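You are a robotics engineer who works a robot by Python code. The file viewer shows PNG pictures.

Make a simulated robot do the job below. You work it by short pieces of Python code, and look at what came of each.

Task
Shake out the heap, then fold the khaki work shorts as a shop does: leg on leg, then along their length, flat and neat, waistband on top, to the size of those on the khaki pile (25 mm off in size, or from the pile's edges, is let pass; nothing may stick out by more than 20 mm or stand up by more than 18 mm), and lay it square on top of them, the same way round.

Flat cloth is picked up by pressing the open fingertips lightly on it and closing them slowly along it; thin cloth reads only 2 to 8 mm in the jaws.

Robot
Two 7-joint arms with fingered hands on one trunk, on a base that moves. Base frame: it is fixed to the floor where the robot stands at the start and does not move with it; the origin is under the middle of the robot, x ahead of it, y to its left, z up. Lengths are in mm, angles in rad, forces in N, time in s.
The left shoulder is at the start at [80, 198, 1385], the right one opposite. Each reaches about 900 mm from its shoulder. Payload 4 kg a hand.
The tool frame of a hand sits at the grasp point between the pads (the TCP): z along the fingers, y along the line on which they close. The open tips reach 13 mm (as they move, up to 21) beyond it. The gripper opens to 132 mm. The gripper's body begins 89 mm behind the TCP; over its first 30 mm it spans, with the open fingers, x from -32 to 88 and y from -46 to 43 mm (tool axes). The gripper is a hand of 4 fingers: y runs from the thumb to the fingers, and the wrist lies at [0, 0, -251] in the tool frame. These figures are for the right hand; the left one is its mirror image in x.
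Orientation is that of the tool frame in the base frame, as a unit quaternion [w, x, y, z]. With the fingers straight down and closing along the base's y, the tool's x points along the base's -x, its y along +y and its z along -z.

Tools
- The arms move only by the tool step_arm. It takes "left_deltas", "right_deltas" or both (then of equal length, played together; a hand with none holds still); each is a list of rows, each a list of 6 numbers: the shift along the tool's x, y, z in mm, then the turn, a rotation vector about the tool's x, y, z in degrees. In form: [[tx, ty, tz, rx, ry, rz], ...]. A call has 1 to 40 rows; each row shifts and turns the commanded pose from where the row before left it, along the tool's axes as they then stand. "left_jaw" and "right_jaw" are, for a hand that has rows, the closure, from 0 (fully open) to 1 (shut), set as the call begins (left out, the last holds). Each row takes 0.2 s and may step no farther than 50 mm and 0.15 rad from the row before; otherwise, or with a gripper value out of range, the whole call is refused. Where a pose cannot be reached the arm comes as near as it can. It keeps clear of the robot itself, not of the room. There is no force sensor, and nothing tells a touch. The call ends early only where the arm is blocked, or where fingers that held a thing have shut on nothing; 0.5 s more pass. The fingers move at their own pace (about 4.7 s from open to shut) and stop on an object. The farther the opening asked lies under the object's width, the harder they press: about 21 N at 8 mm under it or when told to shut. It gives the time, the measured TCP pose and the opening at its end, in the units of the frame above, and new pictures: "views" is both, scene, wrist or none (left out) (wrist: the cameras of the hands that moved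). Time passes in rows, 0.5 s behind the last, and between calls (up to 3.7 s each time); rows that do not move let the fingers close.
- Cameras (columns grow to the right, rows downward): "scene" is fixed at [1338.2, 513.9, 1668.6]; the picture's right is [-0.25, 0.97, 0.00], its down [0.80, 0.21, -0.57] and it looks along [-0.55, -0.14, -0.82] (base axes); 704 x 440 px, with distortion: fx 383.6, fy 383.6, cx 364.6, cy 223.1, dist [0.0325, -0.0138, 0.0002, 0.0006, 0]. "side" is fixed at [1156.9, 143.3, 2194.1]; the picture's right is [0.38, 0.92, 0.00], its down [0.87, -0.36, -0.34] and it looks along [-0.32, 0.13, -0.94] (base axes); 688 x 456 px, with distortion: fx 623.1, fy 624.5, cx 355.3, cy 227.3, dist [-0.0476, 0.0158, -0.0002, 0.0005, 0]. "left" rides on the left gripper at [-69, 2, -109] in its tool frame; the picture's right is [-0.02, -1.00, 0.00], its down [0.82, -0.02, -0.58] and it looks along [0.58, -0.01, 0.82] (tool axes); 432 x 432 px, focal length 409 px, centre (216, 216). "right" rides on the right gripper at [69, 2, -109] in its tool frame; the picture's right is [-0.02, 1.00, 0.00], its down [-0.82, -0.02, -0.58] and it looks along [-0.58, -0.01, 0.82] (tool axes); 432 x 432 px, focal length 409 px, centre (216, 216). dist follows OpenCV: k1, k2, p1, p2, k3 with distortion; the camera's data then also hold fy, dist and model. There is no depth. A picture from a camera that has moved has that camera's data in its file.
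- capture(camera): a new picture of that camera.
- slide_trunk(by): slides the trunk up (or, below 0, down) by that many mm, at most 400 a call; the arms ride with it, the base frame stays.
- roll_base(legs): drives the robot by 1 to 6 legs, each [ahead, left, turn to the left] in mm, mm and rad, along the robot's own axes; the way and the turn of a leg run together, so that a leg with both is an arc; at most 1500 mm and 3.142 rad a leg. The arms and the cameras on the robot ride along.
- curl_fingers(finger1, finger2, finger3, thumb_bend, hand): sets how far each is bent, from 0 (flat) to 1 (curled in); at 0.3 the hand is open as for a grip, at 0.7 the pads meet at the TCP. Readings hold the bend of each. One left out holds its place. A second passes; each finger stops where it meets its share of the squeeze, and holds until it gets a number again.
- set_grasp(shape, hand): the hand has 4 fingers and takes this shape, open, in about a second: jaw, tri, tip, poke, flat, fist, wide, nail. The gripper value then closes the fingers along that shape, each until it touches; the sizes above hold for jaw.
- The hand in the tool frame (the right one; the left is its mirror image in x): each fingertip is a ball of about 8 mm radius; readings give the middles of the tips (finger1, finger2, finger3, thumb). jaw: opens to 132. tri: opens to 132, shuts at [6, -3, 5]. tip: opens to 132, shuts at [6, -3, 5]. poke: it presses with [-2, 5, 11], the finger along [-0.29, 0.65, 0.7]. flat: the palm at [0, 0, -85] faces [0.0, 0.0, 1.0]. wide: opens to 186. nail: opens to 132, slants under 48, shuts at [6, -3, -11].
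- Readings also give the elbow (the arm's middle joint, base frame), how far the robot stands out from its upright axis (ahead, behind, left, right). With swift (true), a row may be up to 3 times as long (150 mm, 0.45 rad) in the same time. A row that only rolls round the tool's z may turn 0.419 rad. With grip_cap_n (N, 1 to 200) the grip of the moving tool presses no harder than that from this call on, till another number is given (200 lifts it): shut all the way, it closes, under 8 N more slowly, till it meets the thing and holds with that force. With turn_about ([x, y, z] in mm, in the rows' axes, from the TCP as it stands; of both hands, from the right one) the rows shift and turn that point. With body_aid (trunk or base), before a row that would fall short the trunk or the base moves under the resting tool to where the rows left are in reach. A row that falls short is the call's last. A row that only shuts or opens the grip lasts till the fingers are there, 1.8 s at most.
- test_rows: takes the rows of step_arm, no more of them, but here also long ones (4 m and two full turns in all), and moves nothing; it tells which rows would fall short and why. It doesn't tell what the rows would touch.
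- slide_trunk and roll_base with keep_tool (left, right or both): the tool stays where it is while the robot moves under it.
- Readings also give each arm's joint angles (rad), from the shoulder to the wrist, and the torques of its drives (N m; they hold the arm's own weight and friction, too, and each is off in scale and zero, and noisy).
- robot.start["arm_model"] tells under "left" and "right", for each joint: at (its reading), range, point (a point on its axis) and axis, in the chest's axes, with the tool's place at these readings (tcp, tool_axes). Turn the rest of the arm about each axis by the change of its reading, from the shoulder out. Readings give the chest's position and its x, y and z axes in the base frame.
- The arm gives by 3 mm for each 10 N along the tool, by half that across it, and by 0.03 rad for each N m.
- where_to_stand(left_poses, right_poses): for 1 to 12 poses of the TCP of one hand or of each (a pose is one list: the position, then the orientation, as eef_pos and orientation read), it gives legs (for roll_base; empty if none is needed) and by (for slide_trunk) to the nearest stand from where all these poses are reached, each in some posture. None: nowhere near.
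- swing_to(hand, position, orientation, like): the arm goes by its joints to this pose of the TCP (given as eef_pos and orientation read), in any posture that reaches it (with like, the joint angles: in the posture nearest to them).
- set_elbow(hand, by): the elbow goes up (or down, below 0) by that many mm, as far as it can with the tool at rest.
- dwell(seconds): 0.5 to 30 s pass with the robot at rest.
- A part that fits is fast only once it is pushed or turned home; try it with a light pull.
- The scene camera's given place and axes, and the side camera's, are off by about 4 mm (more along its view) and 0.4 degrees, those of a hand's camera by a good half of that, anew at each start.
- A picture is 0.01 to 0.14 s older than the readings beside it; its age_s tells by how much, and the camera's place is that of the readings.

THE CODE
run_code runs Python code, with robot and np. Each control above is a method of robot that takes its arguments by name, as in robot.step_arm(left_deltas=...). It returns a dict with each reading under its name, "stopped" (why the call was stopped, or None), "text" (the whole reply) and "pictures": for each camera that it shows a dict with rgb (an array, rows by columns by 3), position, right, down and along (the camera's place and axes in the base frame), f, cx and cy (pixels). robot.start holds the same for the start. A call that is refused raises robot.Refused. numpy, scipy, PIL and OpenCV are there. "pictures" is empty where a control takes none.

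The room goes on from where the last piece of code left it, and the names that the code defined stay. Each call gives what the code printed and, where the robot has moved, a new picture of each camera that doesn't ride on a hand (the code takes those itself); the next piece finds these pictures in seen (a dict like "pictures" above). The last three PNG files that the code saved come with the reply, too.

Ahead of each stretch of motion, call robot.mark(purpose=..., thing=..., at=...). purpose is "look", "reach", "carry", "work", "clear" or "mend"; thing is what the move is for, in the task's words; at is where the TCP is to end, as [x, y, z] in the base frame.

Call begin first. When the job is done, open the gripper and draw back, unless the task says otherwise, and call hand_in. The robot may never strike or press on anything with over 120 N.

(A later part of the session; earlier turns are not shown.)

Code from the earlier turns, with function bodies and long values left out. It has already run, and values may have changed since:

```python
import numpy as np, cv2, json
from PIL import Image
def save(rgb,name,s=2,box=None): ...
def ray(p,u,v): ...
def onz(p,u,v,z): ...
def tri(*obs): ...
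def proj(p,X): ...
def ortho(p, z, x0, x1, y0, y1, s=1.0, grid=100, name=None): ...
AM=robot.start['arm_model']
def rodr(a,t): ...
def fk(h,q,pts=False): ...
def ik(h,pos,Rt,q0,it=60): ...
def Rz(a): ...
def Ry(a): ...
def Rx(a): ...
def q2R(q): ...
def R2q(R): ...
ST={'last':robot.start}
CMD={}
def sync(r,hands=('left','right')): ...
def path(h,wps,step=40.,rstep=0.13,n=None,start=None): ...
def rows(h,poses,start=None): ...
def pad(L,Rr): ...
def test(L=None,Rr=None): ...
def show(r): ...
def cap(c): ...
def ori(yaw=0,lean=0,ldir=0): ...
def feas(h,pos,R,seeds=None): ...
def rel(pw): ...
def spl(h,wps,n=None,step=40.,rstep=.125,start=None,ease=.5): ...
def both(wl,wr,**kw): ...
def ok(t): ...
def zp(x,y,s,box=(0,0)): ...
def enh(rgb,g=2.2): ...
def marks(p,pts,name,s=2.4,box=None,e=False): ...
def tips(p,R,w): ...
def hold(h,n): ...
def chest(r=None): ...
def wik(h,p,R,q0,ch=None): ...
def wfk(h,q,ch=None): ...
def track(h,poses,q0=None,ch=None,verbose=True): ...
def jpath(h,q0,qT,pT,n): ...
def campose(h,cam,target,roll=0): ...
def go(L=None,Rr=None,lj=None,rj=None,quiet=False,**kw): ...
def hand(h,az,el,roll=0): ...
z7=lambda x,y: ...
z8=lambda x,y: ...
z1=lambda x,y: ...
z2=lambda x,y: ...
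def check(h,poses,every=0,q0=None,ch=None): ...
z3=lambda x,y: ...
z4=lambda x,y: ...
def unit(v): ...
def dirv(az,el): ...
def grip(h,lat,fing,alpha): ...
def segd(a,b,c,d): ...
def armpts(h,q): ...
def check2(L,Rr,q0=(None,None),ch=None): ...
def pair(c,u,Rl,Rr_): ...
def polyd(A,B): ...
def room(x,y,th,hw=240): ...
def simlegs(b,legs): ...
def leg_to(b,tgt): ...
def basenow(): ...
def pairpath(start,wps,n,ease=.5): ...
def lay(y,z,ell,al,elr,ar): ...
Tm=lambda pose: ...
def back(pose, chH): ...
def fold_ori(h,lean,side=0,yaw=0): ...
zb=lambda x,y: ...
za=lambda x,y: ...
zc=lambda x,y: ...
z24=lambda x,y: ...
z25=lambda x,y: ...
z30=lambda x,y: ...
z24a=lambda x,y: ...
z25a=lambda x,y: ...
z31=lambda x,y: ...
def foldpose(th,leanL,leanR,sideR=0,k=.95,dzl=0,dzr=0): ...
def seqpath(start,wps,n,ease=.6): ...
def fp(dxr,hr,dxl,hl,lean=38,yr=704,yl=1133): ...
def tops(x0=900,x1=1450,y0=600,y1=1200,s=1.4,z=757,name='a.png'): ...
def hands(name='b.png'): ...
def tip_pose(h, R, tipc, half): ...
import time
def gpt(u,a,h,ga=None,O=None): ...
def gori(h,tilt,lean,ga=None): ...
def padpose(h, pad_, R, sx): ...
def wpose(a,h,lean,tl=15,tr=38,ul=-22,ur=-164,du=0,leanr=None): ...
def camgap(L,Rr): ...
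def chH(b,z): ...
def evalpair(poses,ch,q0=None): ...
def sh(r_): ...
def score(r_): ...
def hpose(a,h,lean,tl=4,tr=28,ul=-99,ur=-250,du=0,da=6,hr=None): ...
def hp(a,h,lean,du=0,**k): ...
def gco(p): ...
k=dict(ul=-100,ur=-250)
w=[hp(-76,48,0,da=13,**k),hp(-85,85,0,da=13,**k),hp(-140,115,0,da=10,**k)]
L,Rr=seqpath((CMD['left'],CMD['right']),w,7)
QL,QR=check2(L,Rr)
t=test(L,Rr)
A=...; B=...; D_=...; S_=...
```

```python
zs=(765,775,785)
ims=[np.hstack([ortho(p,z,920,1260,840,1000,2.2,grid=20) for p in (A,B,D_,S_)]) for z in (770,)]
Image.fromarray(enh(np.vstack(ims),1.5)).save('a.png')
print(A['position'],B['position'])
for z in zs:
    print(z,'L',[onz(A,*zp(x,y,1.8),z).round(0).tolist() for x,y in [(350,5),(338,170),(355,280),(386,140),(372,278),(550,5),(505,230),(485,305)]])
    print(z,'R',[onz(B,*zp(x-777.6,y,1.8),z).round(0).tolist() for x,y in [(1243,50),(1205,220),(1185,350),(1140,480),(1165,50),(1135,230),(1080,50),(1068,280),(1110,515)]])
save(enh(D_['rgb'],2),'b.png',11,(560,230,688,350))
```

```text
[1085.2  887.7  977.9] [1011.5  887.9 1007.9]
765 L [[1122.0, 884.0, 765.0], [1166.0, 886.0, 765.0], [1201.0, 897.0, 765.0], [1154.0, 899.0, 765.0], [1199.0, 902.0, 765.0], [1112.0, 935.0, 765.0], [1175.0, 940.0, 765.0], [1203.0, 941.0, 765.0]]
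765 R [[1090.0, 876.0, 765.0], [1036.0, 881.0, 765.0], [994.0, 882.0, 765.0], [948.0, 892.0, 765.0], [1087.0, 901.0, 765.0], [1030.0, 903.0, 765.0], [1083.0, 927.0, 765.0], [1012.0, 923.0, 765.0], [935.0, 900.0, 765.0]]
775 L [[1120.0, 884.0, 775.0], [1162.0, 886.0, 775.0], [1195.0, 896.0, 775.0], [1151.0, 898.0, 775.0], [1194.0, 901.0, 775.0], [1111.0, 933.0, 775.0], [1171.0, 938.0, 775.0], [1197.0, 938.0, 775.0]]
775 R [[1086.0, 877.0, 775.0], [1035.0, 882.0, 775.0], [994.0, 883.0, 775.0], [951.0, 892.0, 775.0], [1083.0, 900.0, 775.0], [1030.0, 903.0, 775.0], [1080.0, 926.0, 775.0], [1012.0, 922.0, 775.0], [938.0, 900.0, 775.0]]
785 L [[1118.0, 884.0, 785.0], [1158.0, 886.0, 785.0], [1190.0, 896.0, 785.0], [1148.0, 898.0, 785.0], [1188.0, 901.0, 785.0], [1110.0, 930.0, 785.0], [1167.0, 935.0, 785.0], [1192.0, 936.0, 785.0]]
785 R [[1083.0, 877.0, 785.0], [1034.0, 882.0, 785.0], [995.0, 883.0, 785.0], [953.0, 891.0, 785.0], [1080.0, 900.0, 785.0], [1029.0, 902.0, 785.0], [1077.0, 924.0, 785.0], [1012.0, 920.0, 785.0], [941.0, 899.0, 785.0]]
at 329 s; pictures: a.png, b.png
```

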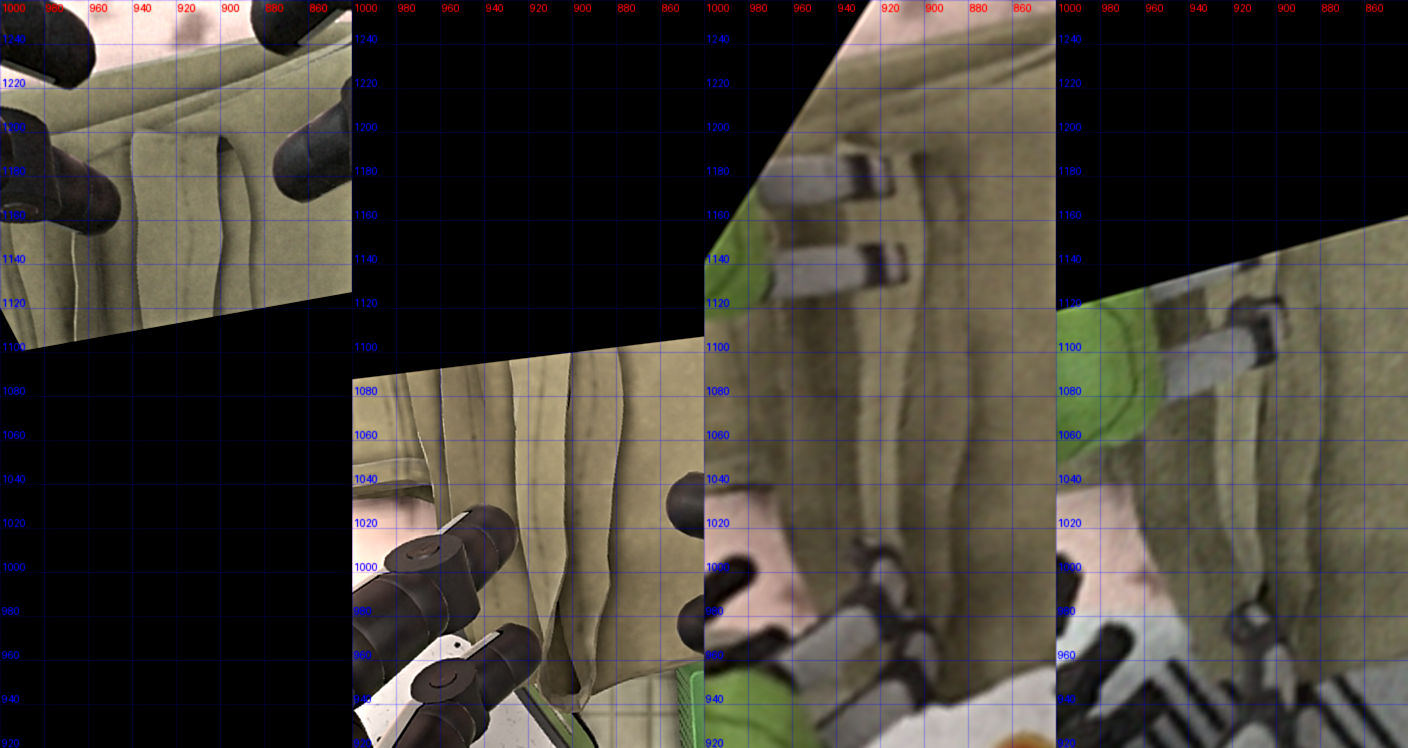

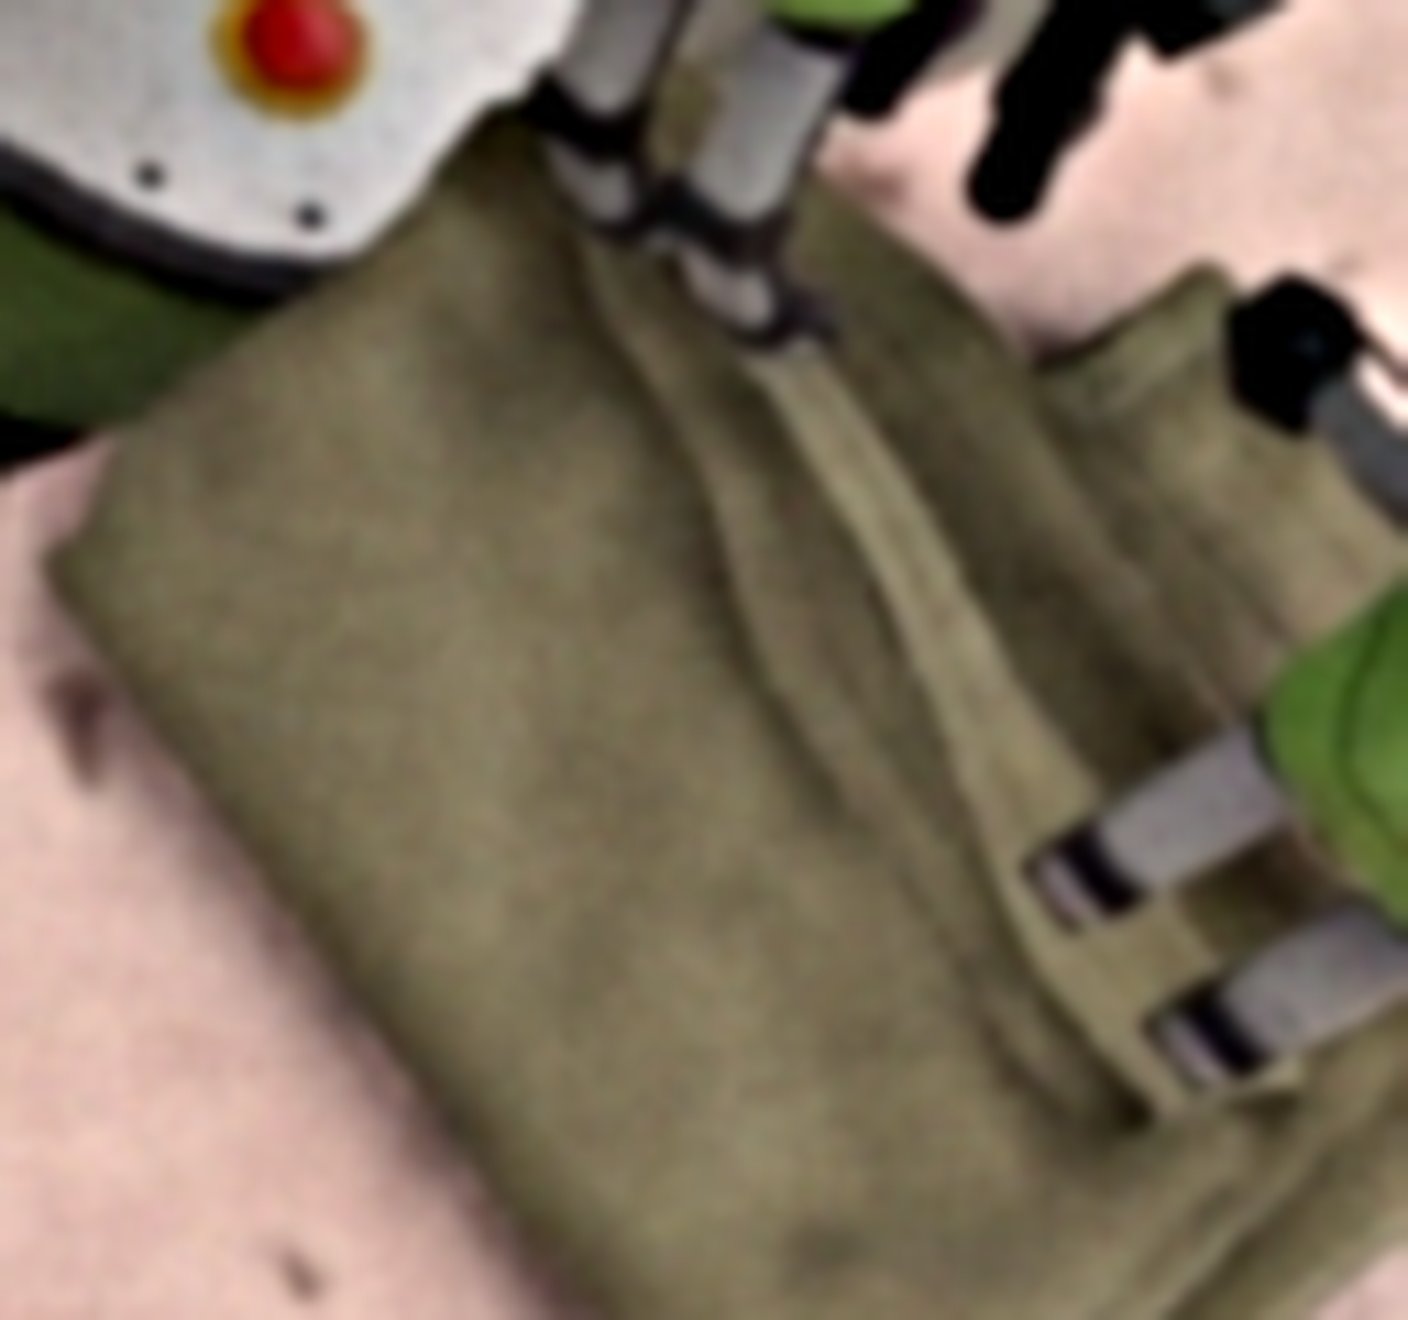

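```python
def rball(u,a,h,tilt,lean,w):
    R=gori('right',tilt,lean);return (gpt(u,a,h)-R@np.array([-18,8+w/2,5.]),R)
def lball(u,a,h,tilt,lean,w):
    R=gori('left',tilt,lean);return (gpt(u,a,h)-R@np.array([-18,8+w/2,5.]),R)
wv=132*(1-.45)
Lh=padpose('left',gpt(-58,-170,112),gori('left',4,8),-18)
st=(CMD['left'],CMD['right'])
L,Rr=seqpath(st,[(Lh,rball(-242,-176,60,14,-10,wv)),(Lh,rball(-242,-166,21,12,-12,wv))],8)
R2=path('right',[(*rball(-242,-150,19,12,-12,wv),2),(*rball(-242,-100,19,12,-10,wv),4),(*rball(-242,-66,23,12,-8,wv),3)],start=Rr[-1])
R3=spl('right',[rball(-243,-52,45,14,-6,wv),rball(-246,-90,95,18,-4,wv)],n=5,start=R2[-1])
RA=Rr+R2+R3;LA=L+[L[-1]]*(len(RA)-len(L))
QL,QR=check2(LA,RA);print(camgap(LA,RA).round())
print([(int(fk('right',q,True)[2][2][0]),int(fk('right',q,True)[2][3][0])) for q in QR][::2])
t=test(LA,RA)
```

```text
left n 22 maxerr 0.4 elbow x min 232 j3 x min 63 wrist dist 440..454 j5 1.16..1.24 j6 -2.82..-2.67 j7 0.44..0.60 end [ 0.2   0.01  1.28  0.87  1.16 -2.67  0.44]
right n 22 maxerr 0.5 elbow x min 152 j3 x min 48 wrist dist 385..476 j5 1.01..1.20 j6 -2.43..-2.31 j7 2.11..2.40 end [-0.86 -0.24  1.32  1.12  1.07 -2.43  2.37]
arm gap [162, 178, 187, 192, 188, 173, 151, 132, 111, 95, 106] hand dist 161..252
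[ 40.  39.  38.  36.  33.  35.  42.  51.  53.  55.  59.  64.  72.  80.
  88.  97. 106. 113. 114. 109.  99.  89.]
[(48, 175), (59, 191), (73, 209), (77, 211), (75, 206), (70, 195), (65, 183), (62, 171), (61, 161), (57, 152), (53, 155)]
right hand would fall short: row 20, 21 (row 20: the arm would meet the other arm; short by 12.0 mm and 0.017 rad; another posture of the arm reaches the last pose; with body_aid the robot looks for a place from which the rows are in reach)
left fingertips at the last pose, as now bent (base frame): [[1188.0, 849.0, 867.0], [1223.0, 855.0, 869.0], [1215.0, 908.0, 862.0], [1179.0, 902.0, 858.0]]
right fingertips at the last pose, as now bent (base frame): [[1017.0, 949.0, 858.0], [983.0, 943.0, 847.0], [975.0, 997.0, 850.0], [1009.0, 1001.0, 862.0]]
at 329 s; pictures: scene, side
```

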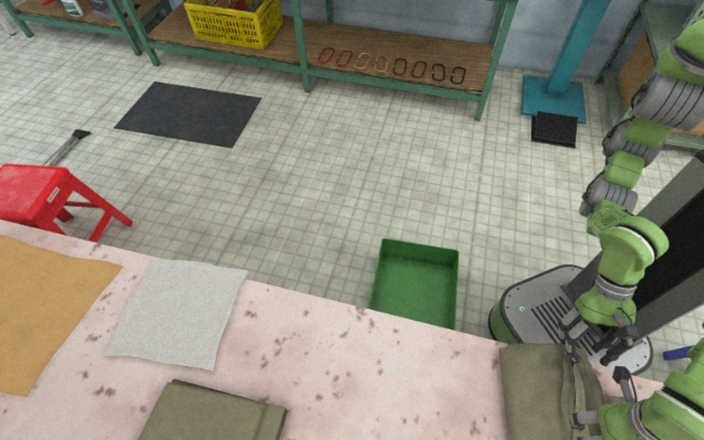

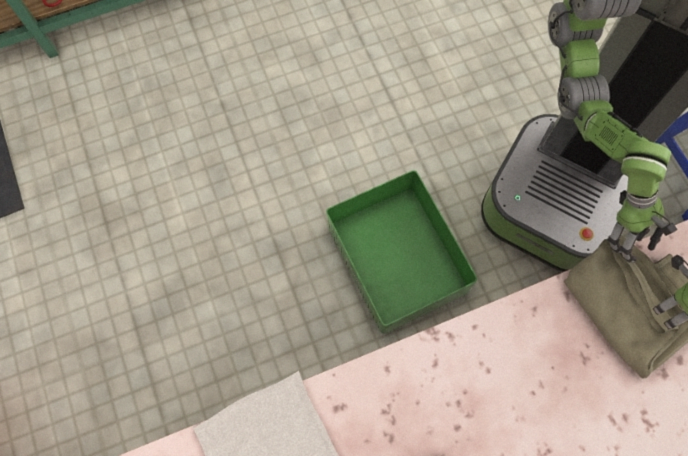

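```python
Lh=padpose('left',gpt(-52,-150,112),gori('left',0,10),-18)
L,Rr=seqpath(st,[(Lh,rball(-240,-176,60,21,-12,wv)),(Lh,rball(-240,-166,21,20,-16,wv))],8)
R2=path('right',[(*rball(-240,-150,19,20,-16,wv),2),(*rball(-240,-100,19,20,-16,wv),4),(*rball(-240,-70,23,22,-16,wv),3)],start=Rr[-1])
RA=Rr+R2;LA=L+[L[-1]]*(len(RA)-len(L))
QL,QR=check2(LA,RA);print(camgap(LA,RA).round())
t=test(LA,RA)
if ok(t):
    robot.mark(purpose='mend',thing='khaki work shorts',at=RA[-1][0].round().tolist())
    r=go(LA[:10],RA[:10],rj=.45)
    A,B=hands()
```

```text
left n 17 maxerr 0.5 elbow x min 229 j3 x min 60 wrist dist 438..447 j5 1.25..1.27 j6 -2.82..-2.68 j7 0.41..0.59 end [ 0.28 -0.03  1.34  0.83  1.27 -2.68  0.41]
right n 17 maxerr 0.5 elbow x min 152 j3 x min 45 wrist dist 383..457 j5 1.06..1.21 j6 -2.32..-2.14 j7 2.05..2.19 end [-0.78 -0.28  1.12  1.2   1.1  -2.14  2.19]
arm gap [163, 181, 195, 202, 207, 211, 201, 184, 169] hand dist 162..235
[43. 48. 53. 59. 63. 67. 71. 76. 75. 74. 73. 73. 75. 78. 82. 86. 91.]
every row is in reach
left fingertips at the last pose, as now bent (base frame): [[1191.0, 870.0, 868.0], [1226.0, 876.0, 868.0], [1218.0, 928.0, 858.0], [1182.0, 923.0, 857.0]]
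right fingertips at the last pose, as now bent (base frame): [[1020.0, 966.0, 792.0], [986.0, 963.0, 778.0], [978.0, 1015.0, 793.0], [1012.0, 1016.0, 806.0]]
t 331.8 stopped None base [637.3, 1152.1, -0.915] chest [638.1, 1149.2, 1159.8]
  left [1204.2, 899.8, 868.2] err [-0.2  0.3  0.8] 0.3 w 36.5 q [0.28, -0.05, 1.37, 0.82, 1.26, -2.67, 0.4] elb [972.0, 1110.0, 985.0]
  right [1010.2, 909.8, 791.8] err [ 0.2  0.2 -0.3] 0.1 w 72.0 q [-0.6, -0.14, 1.11, 1.03, 1.18, -2.21, 2.06] elb [654.0, 925.0, 927.0]
at 332 s; pictures: scene, side, b.png
```

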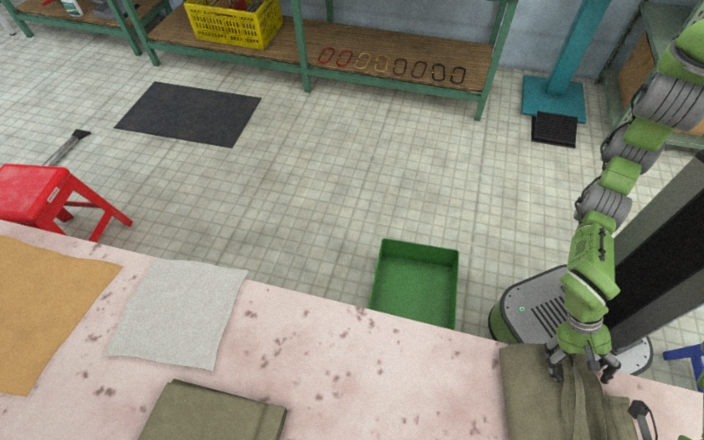

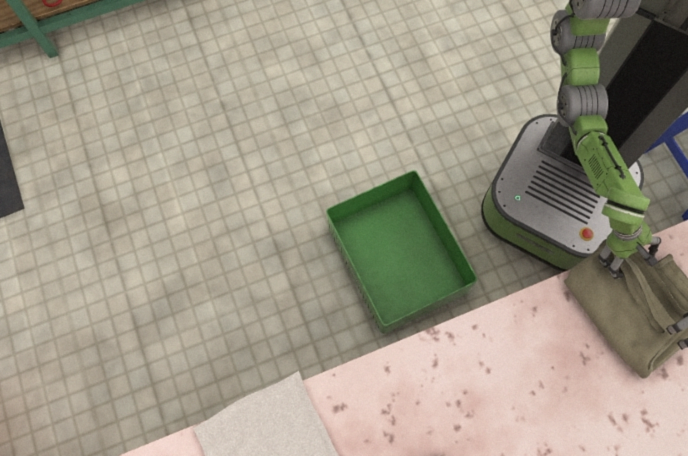

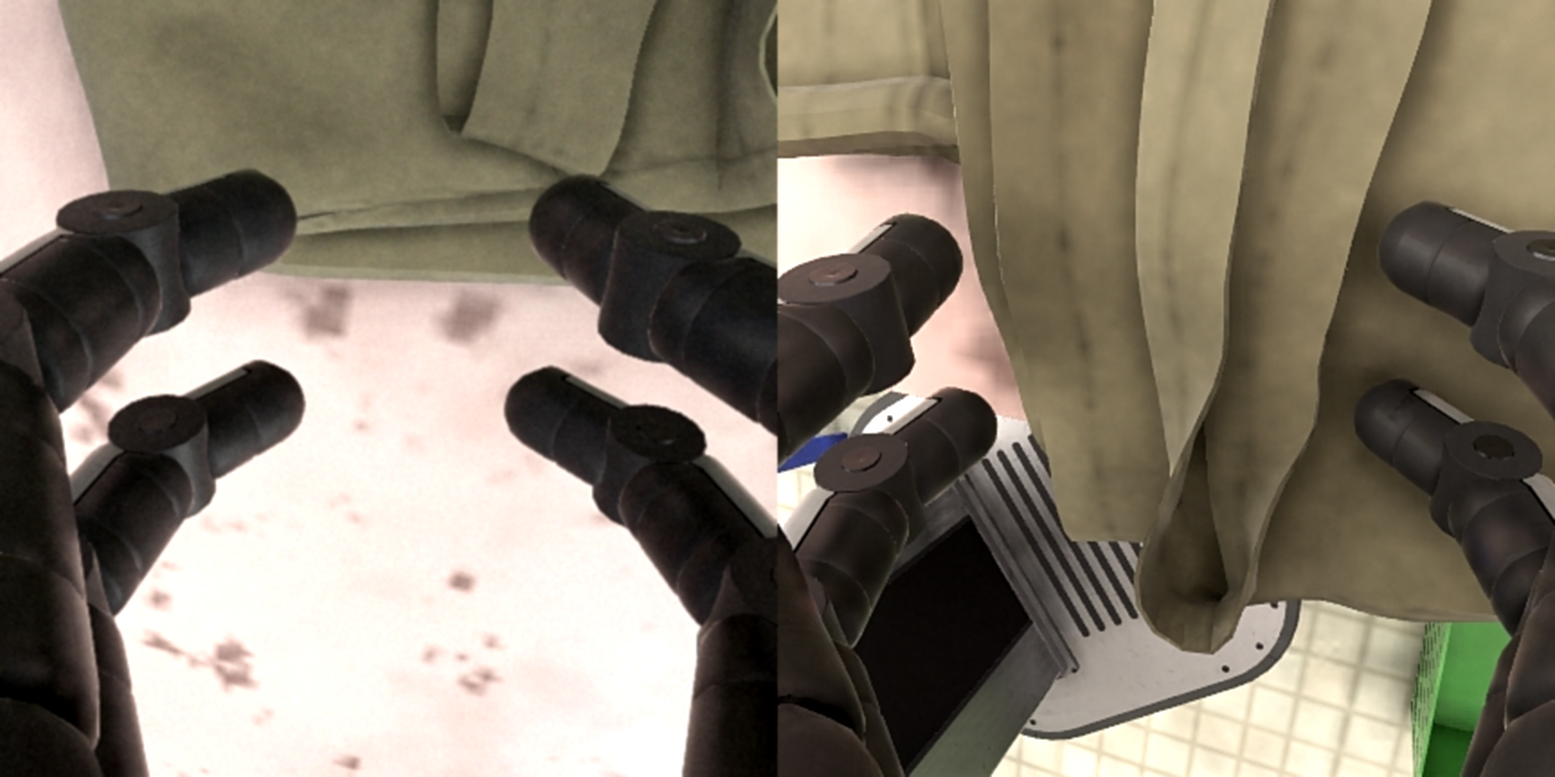

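```python
R2=path('right',[(*rball(-240,-130,17,18,-16,wv),2),(*rball(-240,-100,18,18,-16,wv),3),(*rball(-240,-70,22,21,-16,wv),3)])
r=go(Rr=R2)
A,B=hands();D_,S_=tops(x0=880,x1=1330,y0=680,y1=1120,s=1.9,z=765)
```

```text
t 333.9 stopped None base [637.3, 1152.1, -0.915] chest [637.9, 1149.5, 1159.8]
  left [1204.2, 900.4, 868.1] err [-0.2  0.9  0.7] 0.3 w 36.5 q [0.28, -0.05, 1.37, 0.82, 1.26, -2.67, 0.4] elb [972.0, 1110.0, 985.0]
  right [997.1, 988.9, 795.1] err [-0.9  0.3 -0.3] 0.4 w 72.0 q [-0.78, -0.3, 1.18, 1.15, 1.1, -2.13, 2.18] elb [629.0, 953.0, 920.0]
at 334 s; pictures: scene, side, b.png, a.png
```

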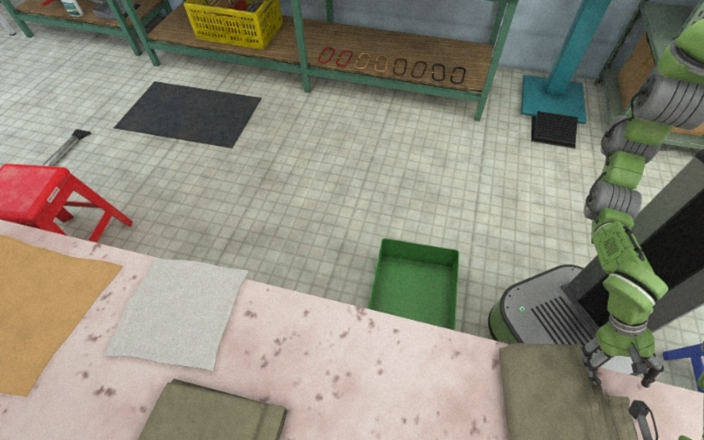

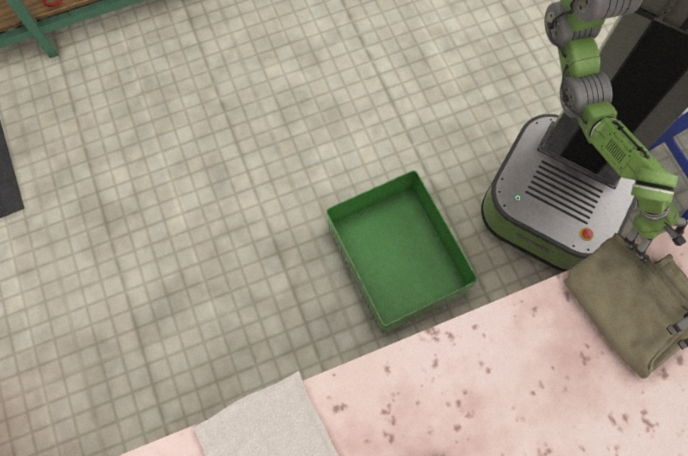

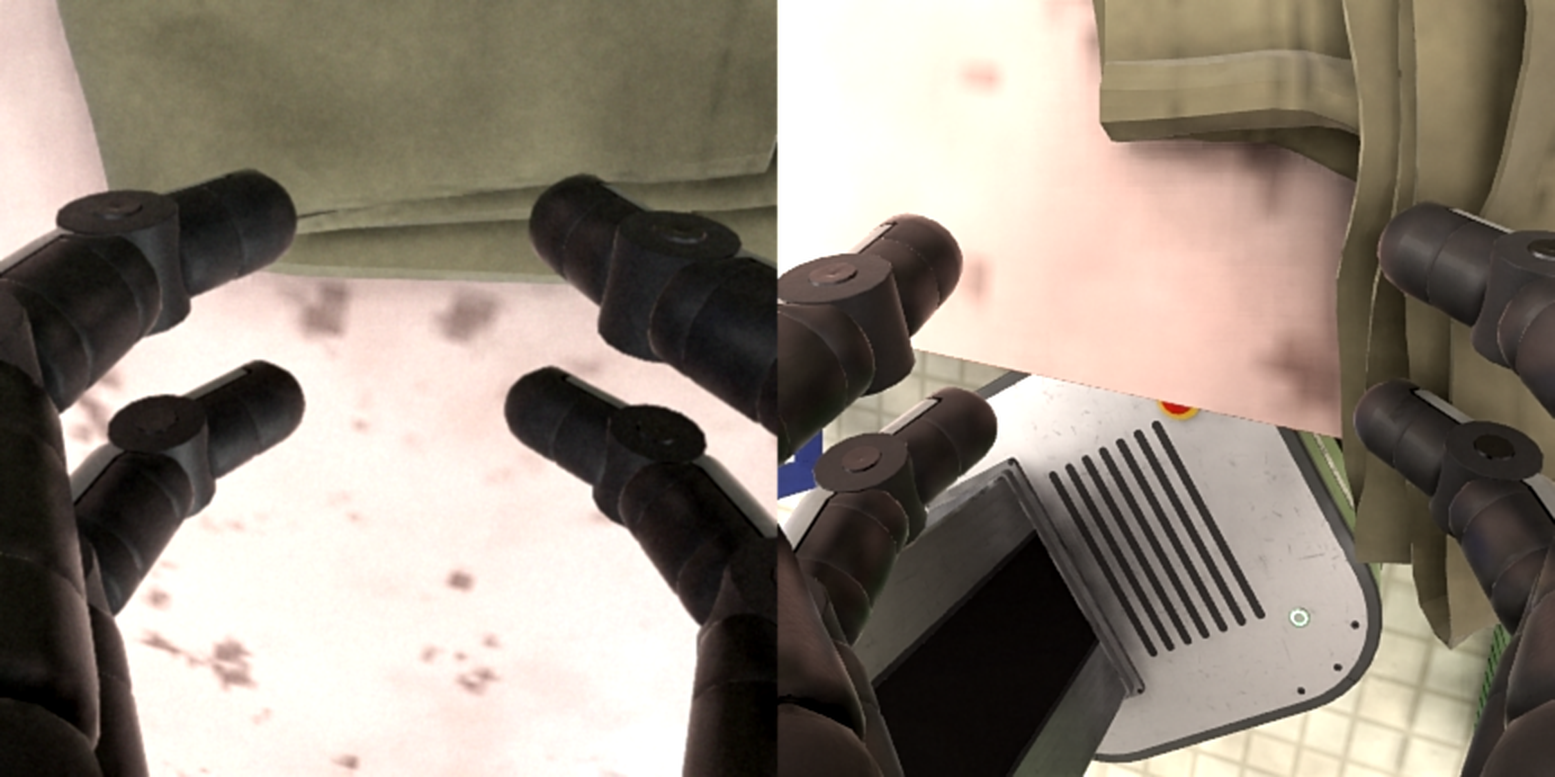

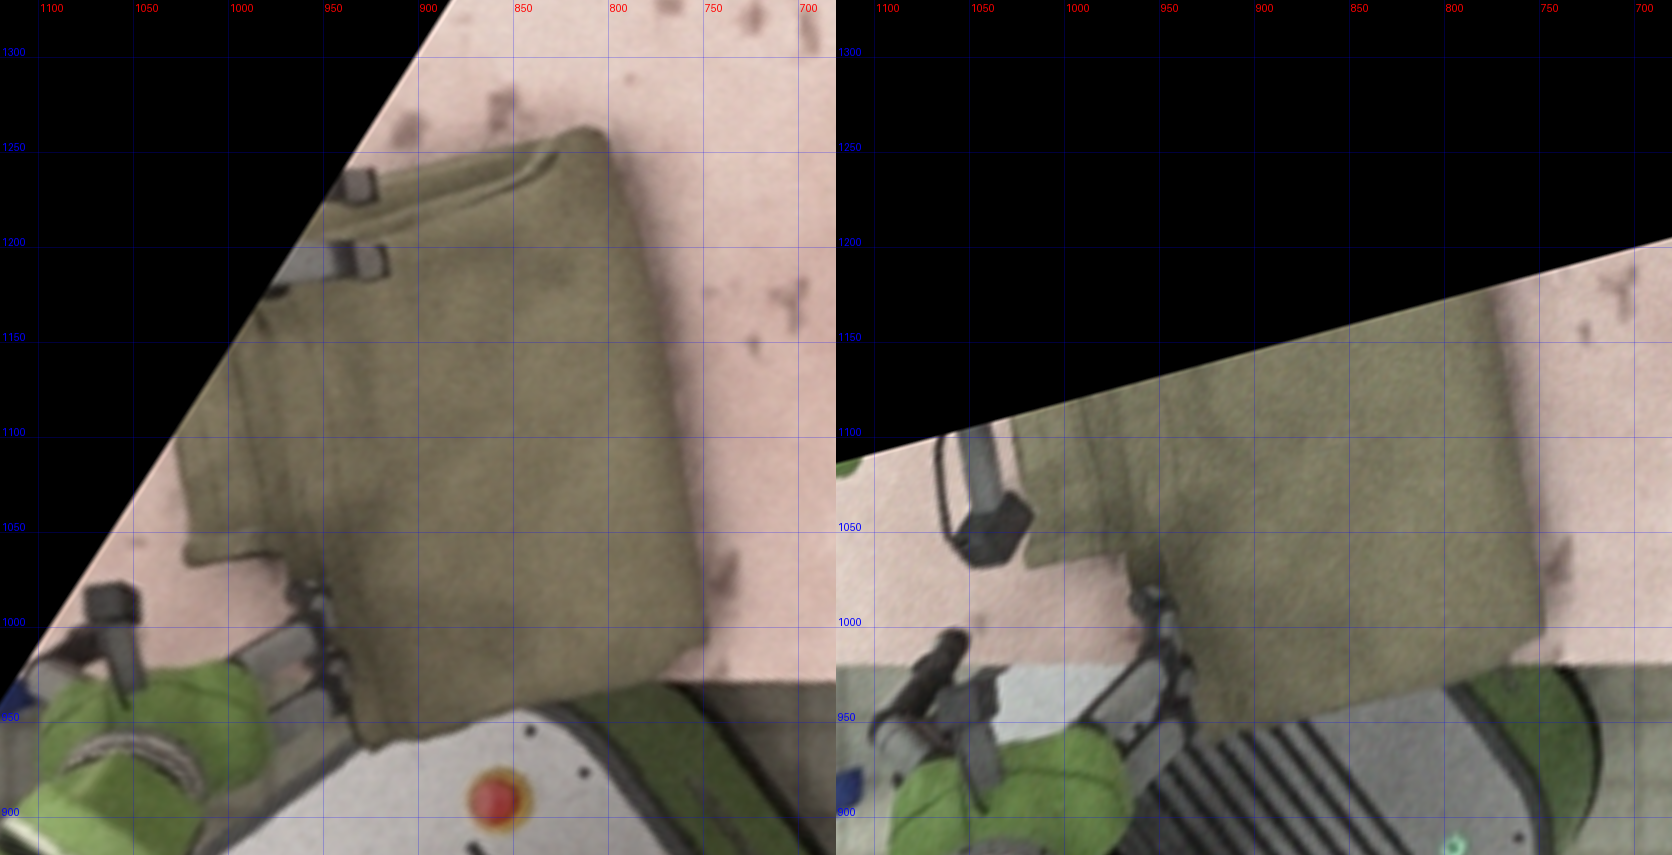

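```python
def fpose(a,h,lean,tl,tr,ul=-28,ur=-209,da=0):
    Rl=gori('left',tl,lean);Rr_=gori('right',tr,lean)
    return padpose('left',gpt(ul,a,h),Rl,18),padpose('right',gpt(ur,a+da,h),Rr_,18)
PO=np.array([1250.,33.,0]);PA=1.8;PZ=779.   # pile: spine/fold corner
def ppose(b,h,lean,tl,tr,ul=-28,ur=-209,du=0,db=0,pa=None):
    """b: along +y from the pile's fold edge; lean>0: fingertips toward +y"""
    pa=PA if pa is None else pa
    Rl=gori('left',tl,lean,ga=180+pa);Rr_=gori('right',tr,lean,ga=180+pa)
    P_=lambda u,b_:PO+Rz(pa)@np.array([-u+du,b_,0])+[0,0,PZ+h]
    return padpose('left',P_(ul,b),Rl,18),padpose('right',P_(ur,b+db),Rr_,18)
qa=[np.array(ST['last'][h+'_joint angles']) for h in('left','right')]
mir=np.array([-1,1,1,1,1,1,-1])
t0=time.time()
for tl,tr in((-14,4),(-22,-3),(-30,-10)):
    seq=[fpose(-245,80,-7,tl,tr),fpose(-245,12,-7,tl,tr),fpose(-200,150,10,tl,tr),fpose(-130,300,35,tl,tr)]
    print(tl,tr,camgap([seq[1][0]],[seq[1][1]]).round(),np.linalg.norm(seq[1][0][0]-seq[1][1][0]).round())
    res=[]
    for th in(-45,-52,-60,-70):
      for bx in(640,680,720,760):
        for by in (1100,1130,1160,1190):
          rm=min(room(bx,by,np.radians(th)).values())
          if rm<15: continue
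          for z in (1160,1260):
            r_=evalpair(seq,chH((bx,by,th),z))
            sc=min(score(r_),min(r_[h]['mg'] for h in('left','right'))*200)
            res.append((round(sc),th,bx,by,z,sh(r_),rm,r_['left']['j6'],r_['right']['j6']))
    res.sort(key=lambda x:-x[0])
    for b in res[:4]: print('   ',b)
print(time.time()-t0)
```

```text
-14 4 [43.] 183.0
    (4, -52, 680, 1130, 1260, 'l e4 elb167 wd(362, 613) r e0 elb139 wd(406, 543) gap 168', 65, (np.float64(-2.84), np.float64(-2.2)), (np.float64(-2.84), np.float64(-2.11)))
    (4, -52, 720, 1160, 1260, 'l e0 elb160 wd(339, 609) r e5 elb128 wd(359, 523) gap 189', 68, (np.float64(-2.8), np.float64(-2.19)), (np.float64(-2.84), np.float64(-2.18)))
    (4, -60, 680, 1160, 1260, 'l e5 elb155 wd(356, 609) r e0 elb149 wd(424, 581) gap 169', 106, (np.float64(-2.84), np.float64(-2.22)), (np.float64(-2.82), np.float64(-2.01)))
    (4, -60, 720, 1190, 1260, 'l e0 elb151 wd(333, 606) r e0 elb144 wd(382, 564) gap 190', 77, (np.float64(-2.8), np.float64(-2.2)), (np.float64(-2.84), np.float64(-2.1)))
-22 -3 [50.] 184.0
    (-16, -52, 680, 1160, 1260, 'l e5 elb193 wd(406, 646) r e4 elb155 wd(432, 576) gap 169', 95, (np.float64(-2.84), np.float64(-1.99)), (np.float64(-2.84), np.float64(-2.18)))
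    (-78, -60, 720, 1190, 1260, 'l e9 elb158 wd(360, 626) r e0 elb145 wd(412, 584) gap 186', 77, (np.float64(-2.84), np.float64(-2.19)), (np.float64(-2.84), np.float64(-2.17)))
    (-172, -60, 760, 1190, 1260, 'l e10 elb137 wd(323, 602) r e14 elb127 wd(365, 554) gap 181', 37, (np.float64(-2.84), np.float64(-2.26)), (np.float64(-2.84), np.float64(-2.29)))
    (-238, -52, 680, 1130, 1260, 'l e17 elb175 wd(389, 635) r e11 elb146 wd(437, 565) gap 160', 65, (np.float64(-2.84), np.float64(-2.18)), (np.float64(-2.84), np.float64(-2.2)))
-30 -10 [60.] 185.0
    (-306, -60, 720, 1190, 1260, 'l e20 elb166 wd(388, 646) r e12 elb152 wd(444, 607) gap 174', 77, (np.float64(-2.84), np.float64(-2.06)), (np.float64(-2.84), np.float64(-2.23)))
    (-482, -52, 720, 1190, 1260, 'l e22 elb199 wd(413, 645) r e29 elb150 wd(410, 580) gap 175', 68, (np.float64(-2.84), np.float64(-2.14)), (np.float64(-2.84), np.float64(-2.36)))
    (-486, -60, 760, 1190, 1260, 'l e21 elb144 wd(349, 623) r e29 elb131 wd(390, 576) gap 180', 37, (np.float64(-2.84), np.float64(-2.26)), (np.float64(-2.84), np.float64(-2.37)))
    (-490, -52, 640, 1160, 1160, 'l e30 elb243 wd(487, 645) r e26 elb179 wd(488, 603) gap 166', 97, (np.float64(-2.84), np.float64(-2.39)), (np.float64(-2.84), np.float64(-2.53)))
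35.9736704826355
at 334 s; pictures: none, as the robot has not moved
```

```python
def rawq(h,P_,ch):
    # start guess: mirror of the other arm's present posture
    return np.array(ST['last'][('right' if h=='left' else 'left')+'_joint angles'])
print(AM['left']['at'] if 'at' in AM['left'] else AM['left'].keys())
q_l=np.array([-0.6,-0.14,1.11,1.03,1.18,-2.21,2.06]);q_r=np.array([0.28,-0.05,1.37,0.82,1.26,-2.67,0.4])
# mirror check: same joint values should give the mirrored pose
pL,RL=fk('left',q_l)[:2];pR,RR=fk('right',q_l)[:2];print(pL.round(),pR.round())
t0=time.time()
for tl,tr in((0,16),(-8,8),(-14,4),(-22,-3)):
    seq=[ppose(320,275,45,tl,tr),ppose(230,175,45,tl,tr),ppose(120,80,42,tl,tr),ppose(25,22,38,tl,tr),ppose(-15,70,30,tl,tr)]
    res=[]
    for th in(30,38,46,54):
      for bx in(720,760,800,840):
        for by in (-20,-70,-120,-170,-220):
          rm=min(room(bx,by,np.radians(th)).values())
          if rm<25: continue
          for z in (1200,1300):
            r_=evalpair(seq,chH((bx,by,th),z),q0=(q_l,q_r))
            sc=min(score(r_),min(r_[h]['mg'] for h in('left','right'))*200,min(r_[h]['elb'] for h in('left','right'))-105)
            res.append((round(sc),th,bx,by,z,sh(r_),rm))
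    res.sort(key=lambda x:-x[0])
    print(tl,tr,camgap([seq[1][0]],[seq[1][1]]).round())
    for b in res[:4]: print('   ',b)
print(time.time()-t0)
```

```text
[0.63163, -0.71052, 1.53467, 1.12452, 1.01299, -2.53806, 1.95198]
[ 419. -151. -364.] [ 419.  150. -364.]
0 16 [37.]
    (-51, 54, 840, -170, 1200, 'l e0 elb193 wd(574, 615) r e0 elb243 wd(538, 643) gap 54', 46)
    (-192, 54, 800, -120, 1200, 'l e15 elb195 wd(610, 646) r e0 elb247 wd(567, 645) gap 31', 29)
    (-452, 46, 800, -120, 1300, 'l e28 elb212 wd(588, 645) r e25 elb336 wd(633, 646) gap 116', 37)
    (-464, 46, 840, -170, 1300, 'l e0 elb208 wd(561, 633) r e28 elb360 wd(633, 643) gap 149', 45)
-8 8 [36.]
    (-28, 54, 840, -220, 1200, 'l e0 elb194 wd(548, 574) r e0 elb238 wd(517, 646) gap 77', 86)
    (-29, 46, 840, -170, 1200, 'l e0 elb189 wd(511, 560) r e0 elb255 wd(518, 639) gap 76', 45)
    (-35, 54, 840, -170, 1200, 'l e0 elb177 wd(539, 582) r e0 elb222 wd(502, 613) gap 70', 46)
    (-38, 46, 840, -170, 1300, 'l e0 elb186 wd(526, 603) r e0 elb249 wd(552, 641) gap 67', 45)
-14 4 [43.]
    (-7, 54, 840, -220, 1200, 'l e0 elb181 wd(523, 550) r e0 elb233 wd(499, 633) gap 98', 86)
    (-16, 38, 840, -170, 1200, 'l e0 elb180 wd(457, 514) r e4 elb278 wd(521, 646) gap 102', 38)
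    (-17, 46, 840, -170, 1200, 'l e0 elb175 wd(486, 537) r e0 elb242 wd(501, 624) gap 88', 45)
    (-17, 54, 840, -220, 1300, 'l e0 elb176 wd(545, 594) r e0 elb226 wd(534, 635) gap 88', 86)
-22 -3 [50.]
    (7, 54, 840, -220, 1200, 'l e0 elb165 wd(491, 520) r e0 elb213 wd(470, 609) gap 112', 86)
    (2, 38, 840, -170, 1200, 'l e0 elb160 wd(424, 486) r e0 elb249 wd(491, 628) gap 107', 38)
    (-4, 46, 840, -170, 1200, 'l e0 elb158 wd(453, 507) r e0 elb219 wd(471, 600) gap 101', 45)
    (-5, 54, 840, -220, 1300, 'l e0 elb160 wd(516, 567) r e0 elb204 wd(506, 612) gap 100', 86)
55.21794509887695
at 334 s; pictures: none, as the robot has not moved
```

```python
t0=time.time()
for tl,tr in((-12,3),(-18,0)):
  for le in (20,32):
    seq=[ppose(320,275,42,tl,tr),ppose(230,175,(42*2+le)/3,tl,tr),ppose(120,80,(42+2*le)/3,tl,tr),ppose(25,22,le,tl,tr)]
    res=[]
    for th in(36,45,54,63):
      for bx in(820,860):
        for by in (-160,-200,-240,-280,-320):
          rm=min(room(bx,by,np.radians(th)).values())
          if rm<25: continue
          for z in (1200,1280):
            r_=evalpair(seq,chH((bx,by,th),z),q0=(q_l,q_r))
            sc=min(score(r_),min(r_[h]['mg'] for h in('left','right'))*200,min(r_[h]['elb'] for h in('left','right'))-105)
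            res.append((round(sc),th,bx,by,z,sh(r_),rm))
    res.sort(key=lambda x:-x[0])
    print(tl,tr,le,camgap([seq[1][0]],[seq[1][1]]).round())
    for b in res[:4]: print('   ',b)
print(time.time()-t0)
```

```text
-12 3 20 [36.]
    (19, 63, 860, -240, 1200, 'l e0 elb199 wd(545, 580) r e0 elb231 wd(506, 610) gap 124', 94)
    (15, 54, 860, -200, 1200, 'l e0 elb192 wd(510, 531) r e0 elb245 wd(508, 608) gap 120', 58)
    (11, 63, 860, -240, 1280, 'l e0 elb195 wd(566, 580) r e0 elb224 wd(537, 609) gap 116', 94)
    (7, 54, 860, -200, 1280, 'l e0 elb187 wd(523, 551) r e0 elb237 wd(538, 608) gap 112', 58)
-12 3 32 [36.]
    (2, 63, 860, -240, 1200, 'l e0 elb179 wd(545, 580) r e0 elb205 wd(495, 610) gap 107', 94)
    (-2, 54, 860, -200, 1200, 'l e0 elb176 wd(509, 533) r e0 elb219 wd(497, 608) gap 103', 58)
    (-7, 54, 860, -240, 1280, 'l e0 elb185 wd(533, 563) r e0 elb233 wd(547, 637) gap 107', 91)
    (-8, 45, 860, -200, 1280, 'l e0 elb177 wd(491, 542) r e0 elb247 wd(552, 638) gap 101', 51)
-18 0 20 [45.]
    (28, 63, 860, -240, 1200, 'l e0 elb187 wd(521, 557) r e0 elb224 wd(495, 600) gap 133', 94)
    (24, 54, 860, -200, 1200, 'l e0 elb179 wd(486, 507) r e0 elb237 wd(496, 599) gap 129', 58)
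    (21, 63, 860, -240, 1280, 'l e0 elb183 wd(544, 558) r e0 elb216 wd(526, 599) gap 126', 94)
    (17, 54, 860, -200, 1280, 'l e0 elb172 wd(500, 530) r e0 elb228 wd(527, 598) gap 122', 58)
-18 0 32 [45.]
    (12, 63, 860, -240, 1200, 'l e0 elb169 wd(521, 557) r e0 elb197 wd(483, 600) gap 117', 94)
    (8, 54, 860, -200, 1200, 'l e0 elb164 wd(484, 510) r e0 elb210 wd(485, 599) gap 113', 58)
    (2, 54, 860, -240, 1200, 'l e0 elb175 wd(493, 524) r e0 elb230 wd(501, 628) gap 128', 91)
    (2, 54, 860, -240, 1280, 'l e0 elb170 wd(510, 542) r e0 elb223 wd(536, 628) gap 118', 91)
22.40041971206665
at 334 s; pictures: none, as the robot has not moved
```

```python
bb=(637.3,1152.1,-52.4)
for tl,tr in((-8,6),(-12,4),(-16,2)):
  for z in (1160,1200,1240):
    seq=[fpose(-245,60,-3,tl,tr),fpose(-245,12,-7,tl,tr)]
    r_=evalpair(seq,chH(bb,z))
    print(tl,tr,z,sh(r_),r_['left']['j6'],r_['right']['j6'],r_['left']['mg'],r_['right']['mg'],camgap([seq[1][0]],[seq[1][1]]).round())
Image.fromarray(np.hstack([ortho(D_,760,960,1290,720,880,3,grid=20),ortho(S_,760,960,1290,720,880,3,grid=20)])).save('a.png')
```

```text
-8 6 1160 l e0 elb348 wd(583, 607) r e0 elb272 wd(526, 546) gap 195 (np.float64(-2.51), np.float64(-2.38)) (np.float64(-2.43), np.float64(-2.3)) 0.36 0.44 [32.]
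-8 6 1200 l e0 elb346 wd(591, 618) r e0 elb268 wd(534, 558) gap 196 (np.float64(-2.39), np.float64(-2.24)) (np.float64(-2.3), np.float64(-2.17)) 0.43 0.56 [32.]
-8 6 1240 l e0 elb345 wd(601, 631) r e0 elb264 wd(546, 573) gap 197 (np.float64(-2.26), np.float64(-2.06)) (np.float64(-2.17), np.float64(-2.03)) 0.4 0.66 [32.]
-12 4 1160 l e0 elb356 wd(594, 617) r e0 elb277 wd(533, 553) gap 200 (np.float64(-2.51), np.float64(-2.38)) (np.float64(-2.46), np.float64(-2.33)) 0.33 0.41 [38.]
-12 4 1200 l e0 elb355 wd(602, 628) r e0 elb273 wd(541, 565) gap 200 (np.float64(-2.39), np.float64(-2.22)) (np.float64(-2.33), np.float64(-2.19)) 0.38 0.54 [38.]
-12 4 1240 l e0 elb355 wd(612, 641) r e0 elb270 wd(553, 579) gap 201 (np.float64(-2.26), np.float64(-2.01)) (np.float64(-2.19), np.float64(-2.05)) 0.33 0.63 [38.]
-16 2 1160 l e0 elb365 wd(605, 628) r e0 elb281 wd(540, 560) gap 204 (np.float64(-2.51), np.float64(-2.38)) (np.float64(-2.48), np.float64(-2.36)) 0.28 0.38 [44.]
-16 2 1200 l e0 elb364 wd(612, 639) r e0 elb278 wd(549, 572) gap 204 (np.float64(-2.39), np.float64(-2.19)) (np.float64(-2.35), np.float64(-2.21)) 0.33 0.51 [44.]
-16 2 1240 l e4 elb366 wd(623, 646) r e0 elb275 wd(560, 586) gap 205 (np.float64(-2.25), np.float64(-1.93)) (np.float64(-2.22), np.float64(-2.07)) 0.24 0.6 [44.]
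at 334 s; pictures: a.png
```

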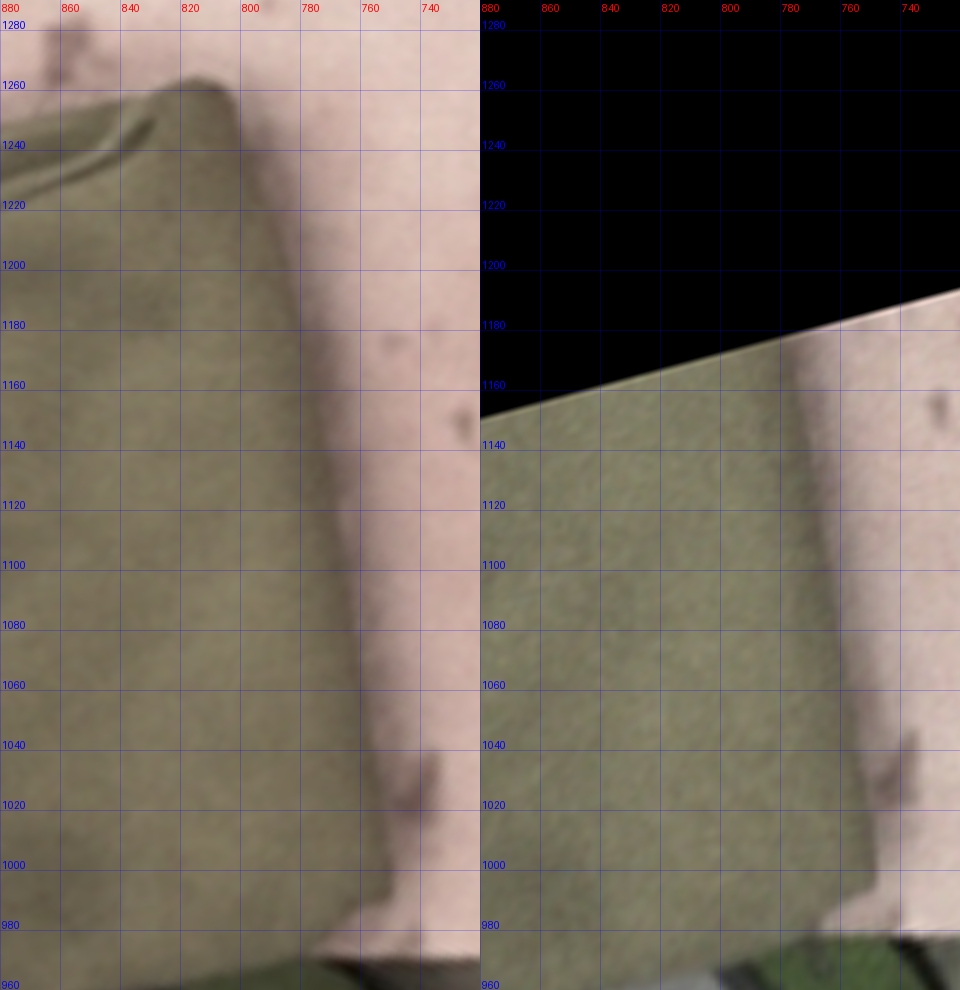

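```python
TL,TR=-12,4
hov=fpose(-250,62,-4,TL,TR)
st=(CMD['left'],CMD['right'])
m1=(padpose('left',gpt(-48,-175,108),gori('left',-3,6),-18),rball(-240,-85,62,21,-12,wv))
m2=(padpose('left',gpt(-55,-225,90),gori('left',-9,0),-18),rball(-243,-200,75,12,-6,60))
L,Rr=seqpath(st,[m1,m2,hov],12)
check2(L,Rr);print(camgap(L,Rr).round());t=test(L,Rr)
if ok(t):
    robot.mark(purpose='reach',thing='khaki work shorts',at=fpose(-245,12,-7,TL,TR)[0][0].round().tolist())
    r=go(L,Rr,lj=.68,rj=.68)
    A,B=hands();D_,S_=tops(x0=880,x1=1330,y0=680,y1=1120,s=1.9,z=765)
```

```text
left n 12 maxerr 0.5 elbow x min 250 j3 x min 85 wrist dist 462..600 j5 1.13..1.25 j6 -2.67..-2.52 j7 0.40..0.44 end [ 0.14  0.75  0.65  0.36  1.13 -2.52  0.4 ]
right n 12 maxerr 0.4 elbow x min 155 j3 x min 44 wrist dist 406..539 j5 1.05..1.16 j6 -2.48..-2.19 j7 1.99..2.25 end [-0.5   0.38  0.92  0.63  1.05 -2.45  1.99]
arm gap [159, 150, 163, 182, 191, 184] hand dist 182..236
[ 93.  99. 102.  98.  90.  79.  69.  60.  52.  45.  41.  38.]
every row is in reach
left fingertips at the last pose, as now bent (base frame): [[1195.0, 769.0, 819.0], [1230.0, 775.0, 811.0], [1222.0, 828.0, 815.0], [1186.0, 822.0, 822.0]]
right fingertips at the last pose, as now bent (base frame): [[1053.0, 730.0, 810.0], [1017.0, 725.0, 807.0], [1004.0, 812.0, 813.0], [1040.0, 817.0, 816.0]]
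t 337.1 stopped None base [637.3, 1152.1, -0.915] chest [638.8, 1148.4, 1155.9]
  left [1209.1, 798.3, 821.6] err [0.1 0.7 0.5] 0.1 w 42.6 q [0.14, 0.74, 0.75, 0.25, 1.09, -2.47, 0.36] elb [1042.0, 1007.0, 1053.0]
  right [1028.1, 771.3, 816.4] err [-0.1  0.4  0.2] 0.2 w 42.8 q [-0.5, 0.36, 0.96, 0.62, 1.06, -2.46, 2.0] elb [738.0, 874.0, 992.0]
at 337 s; pictures: scene, side, b.png, a.png
```

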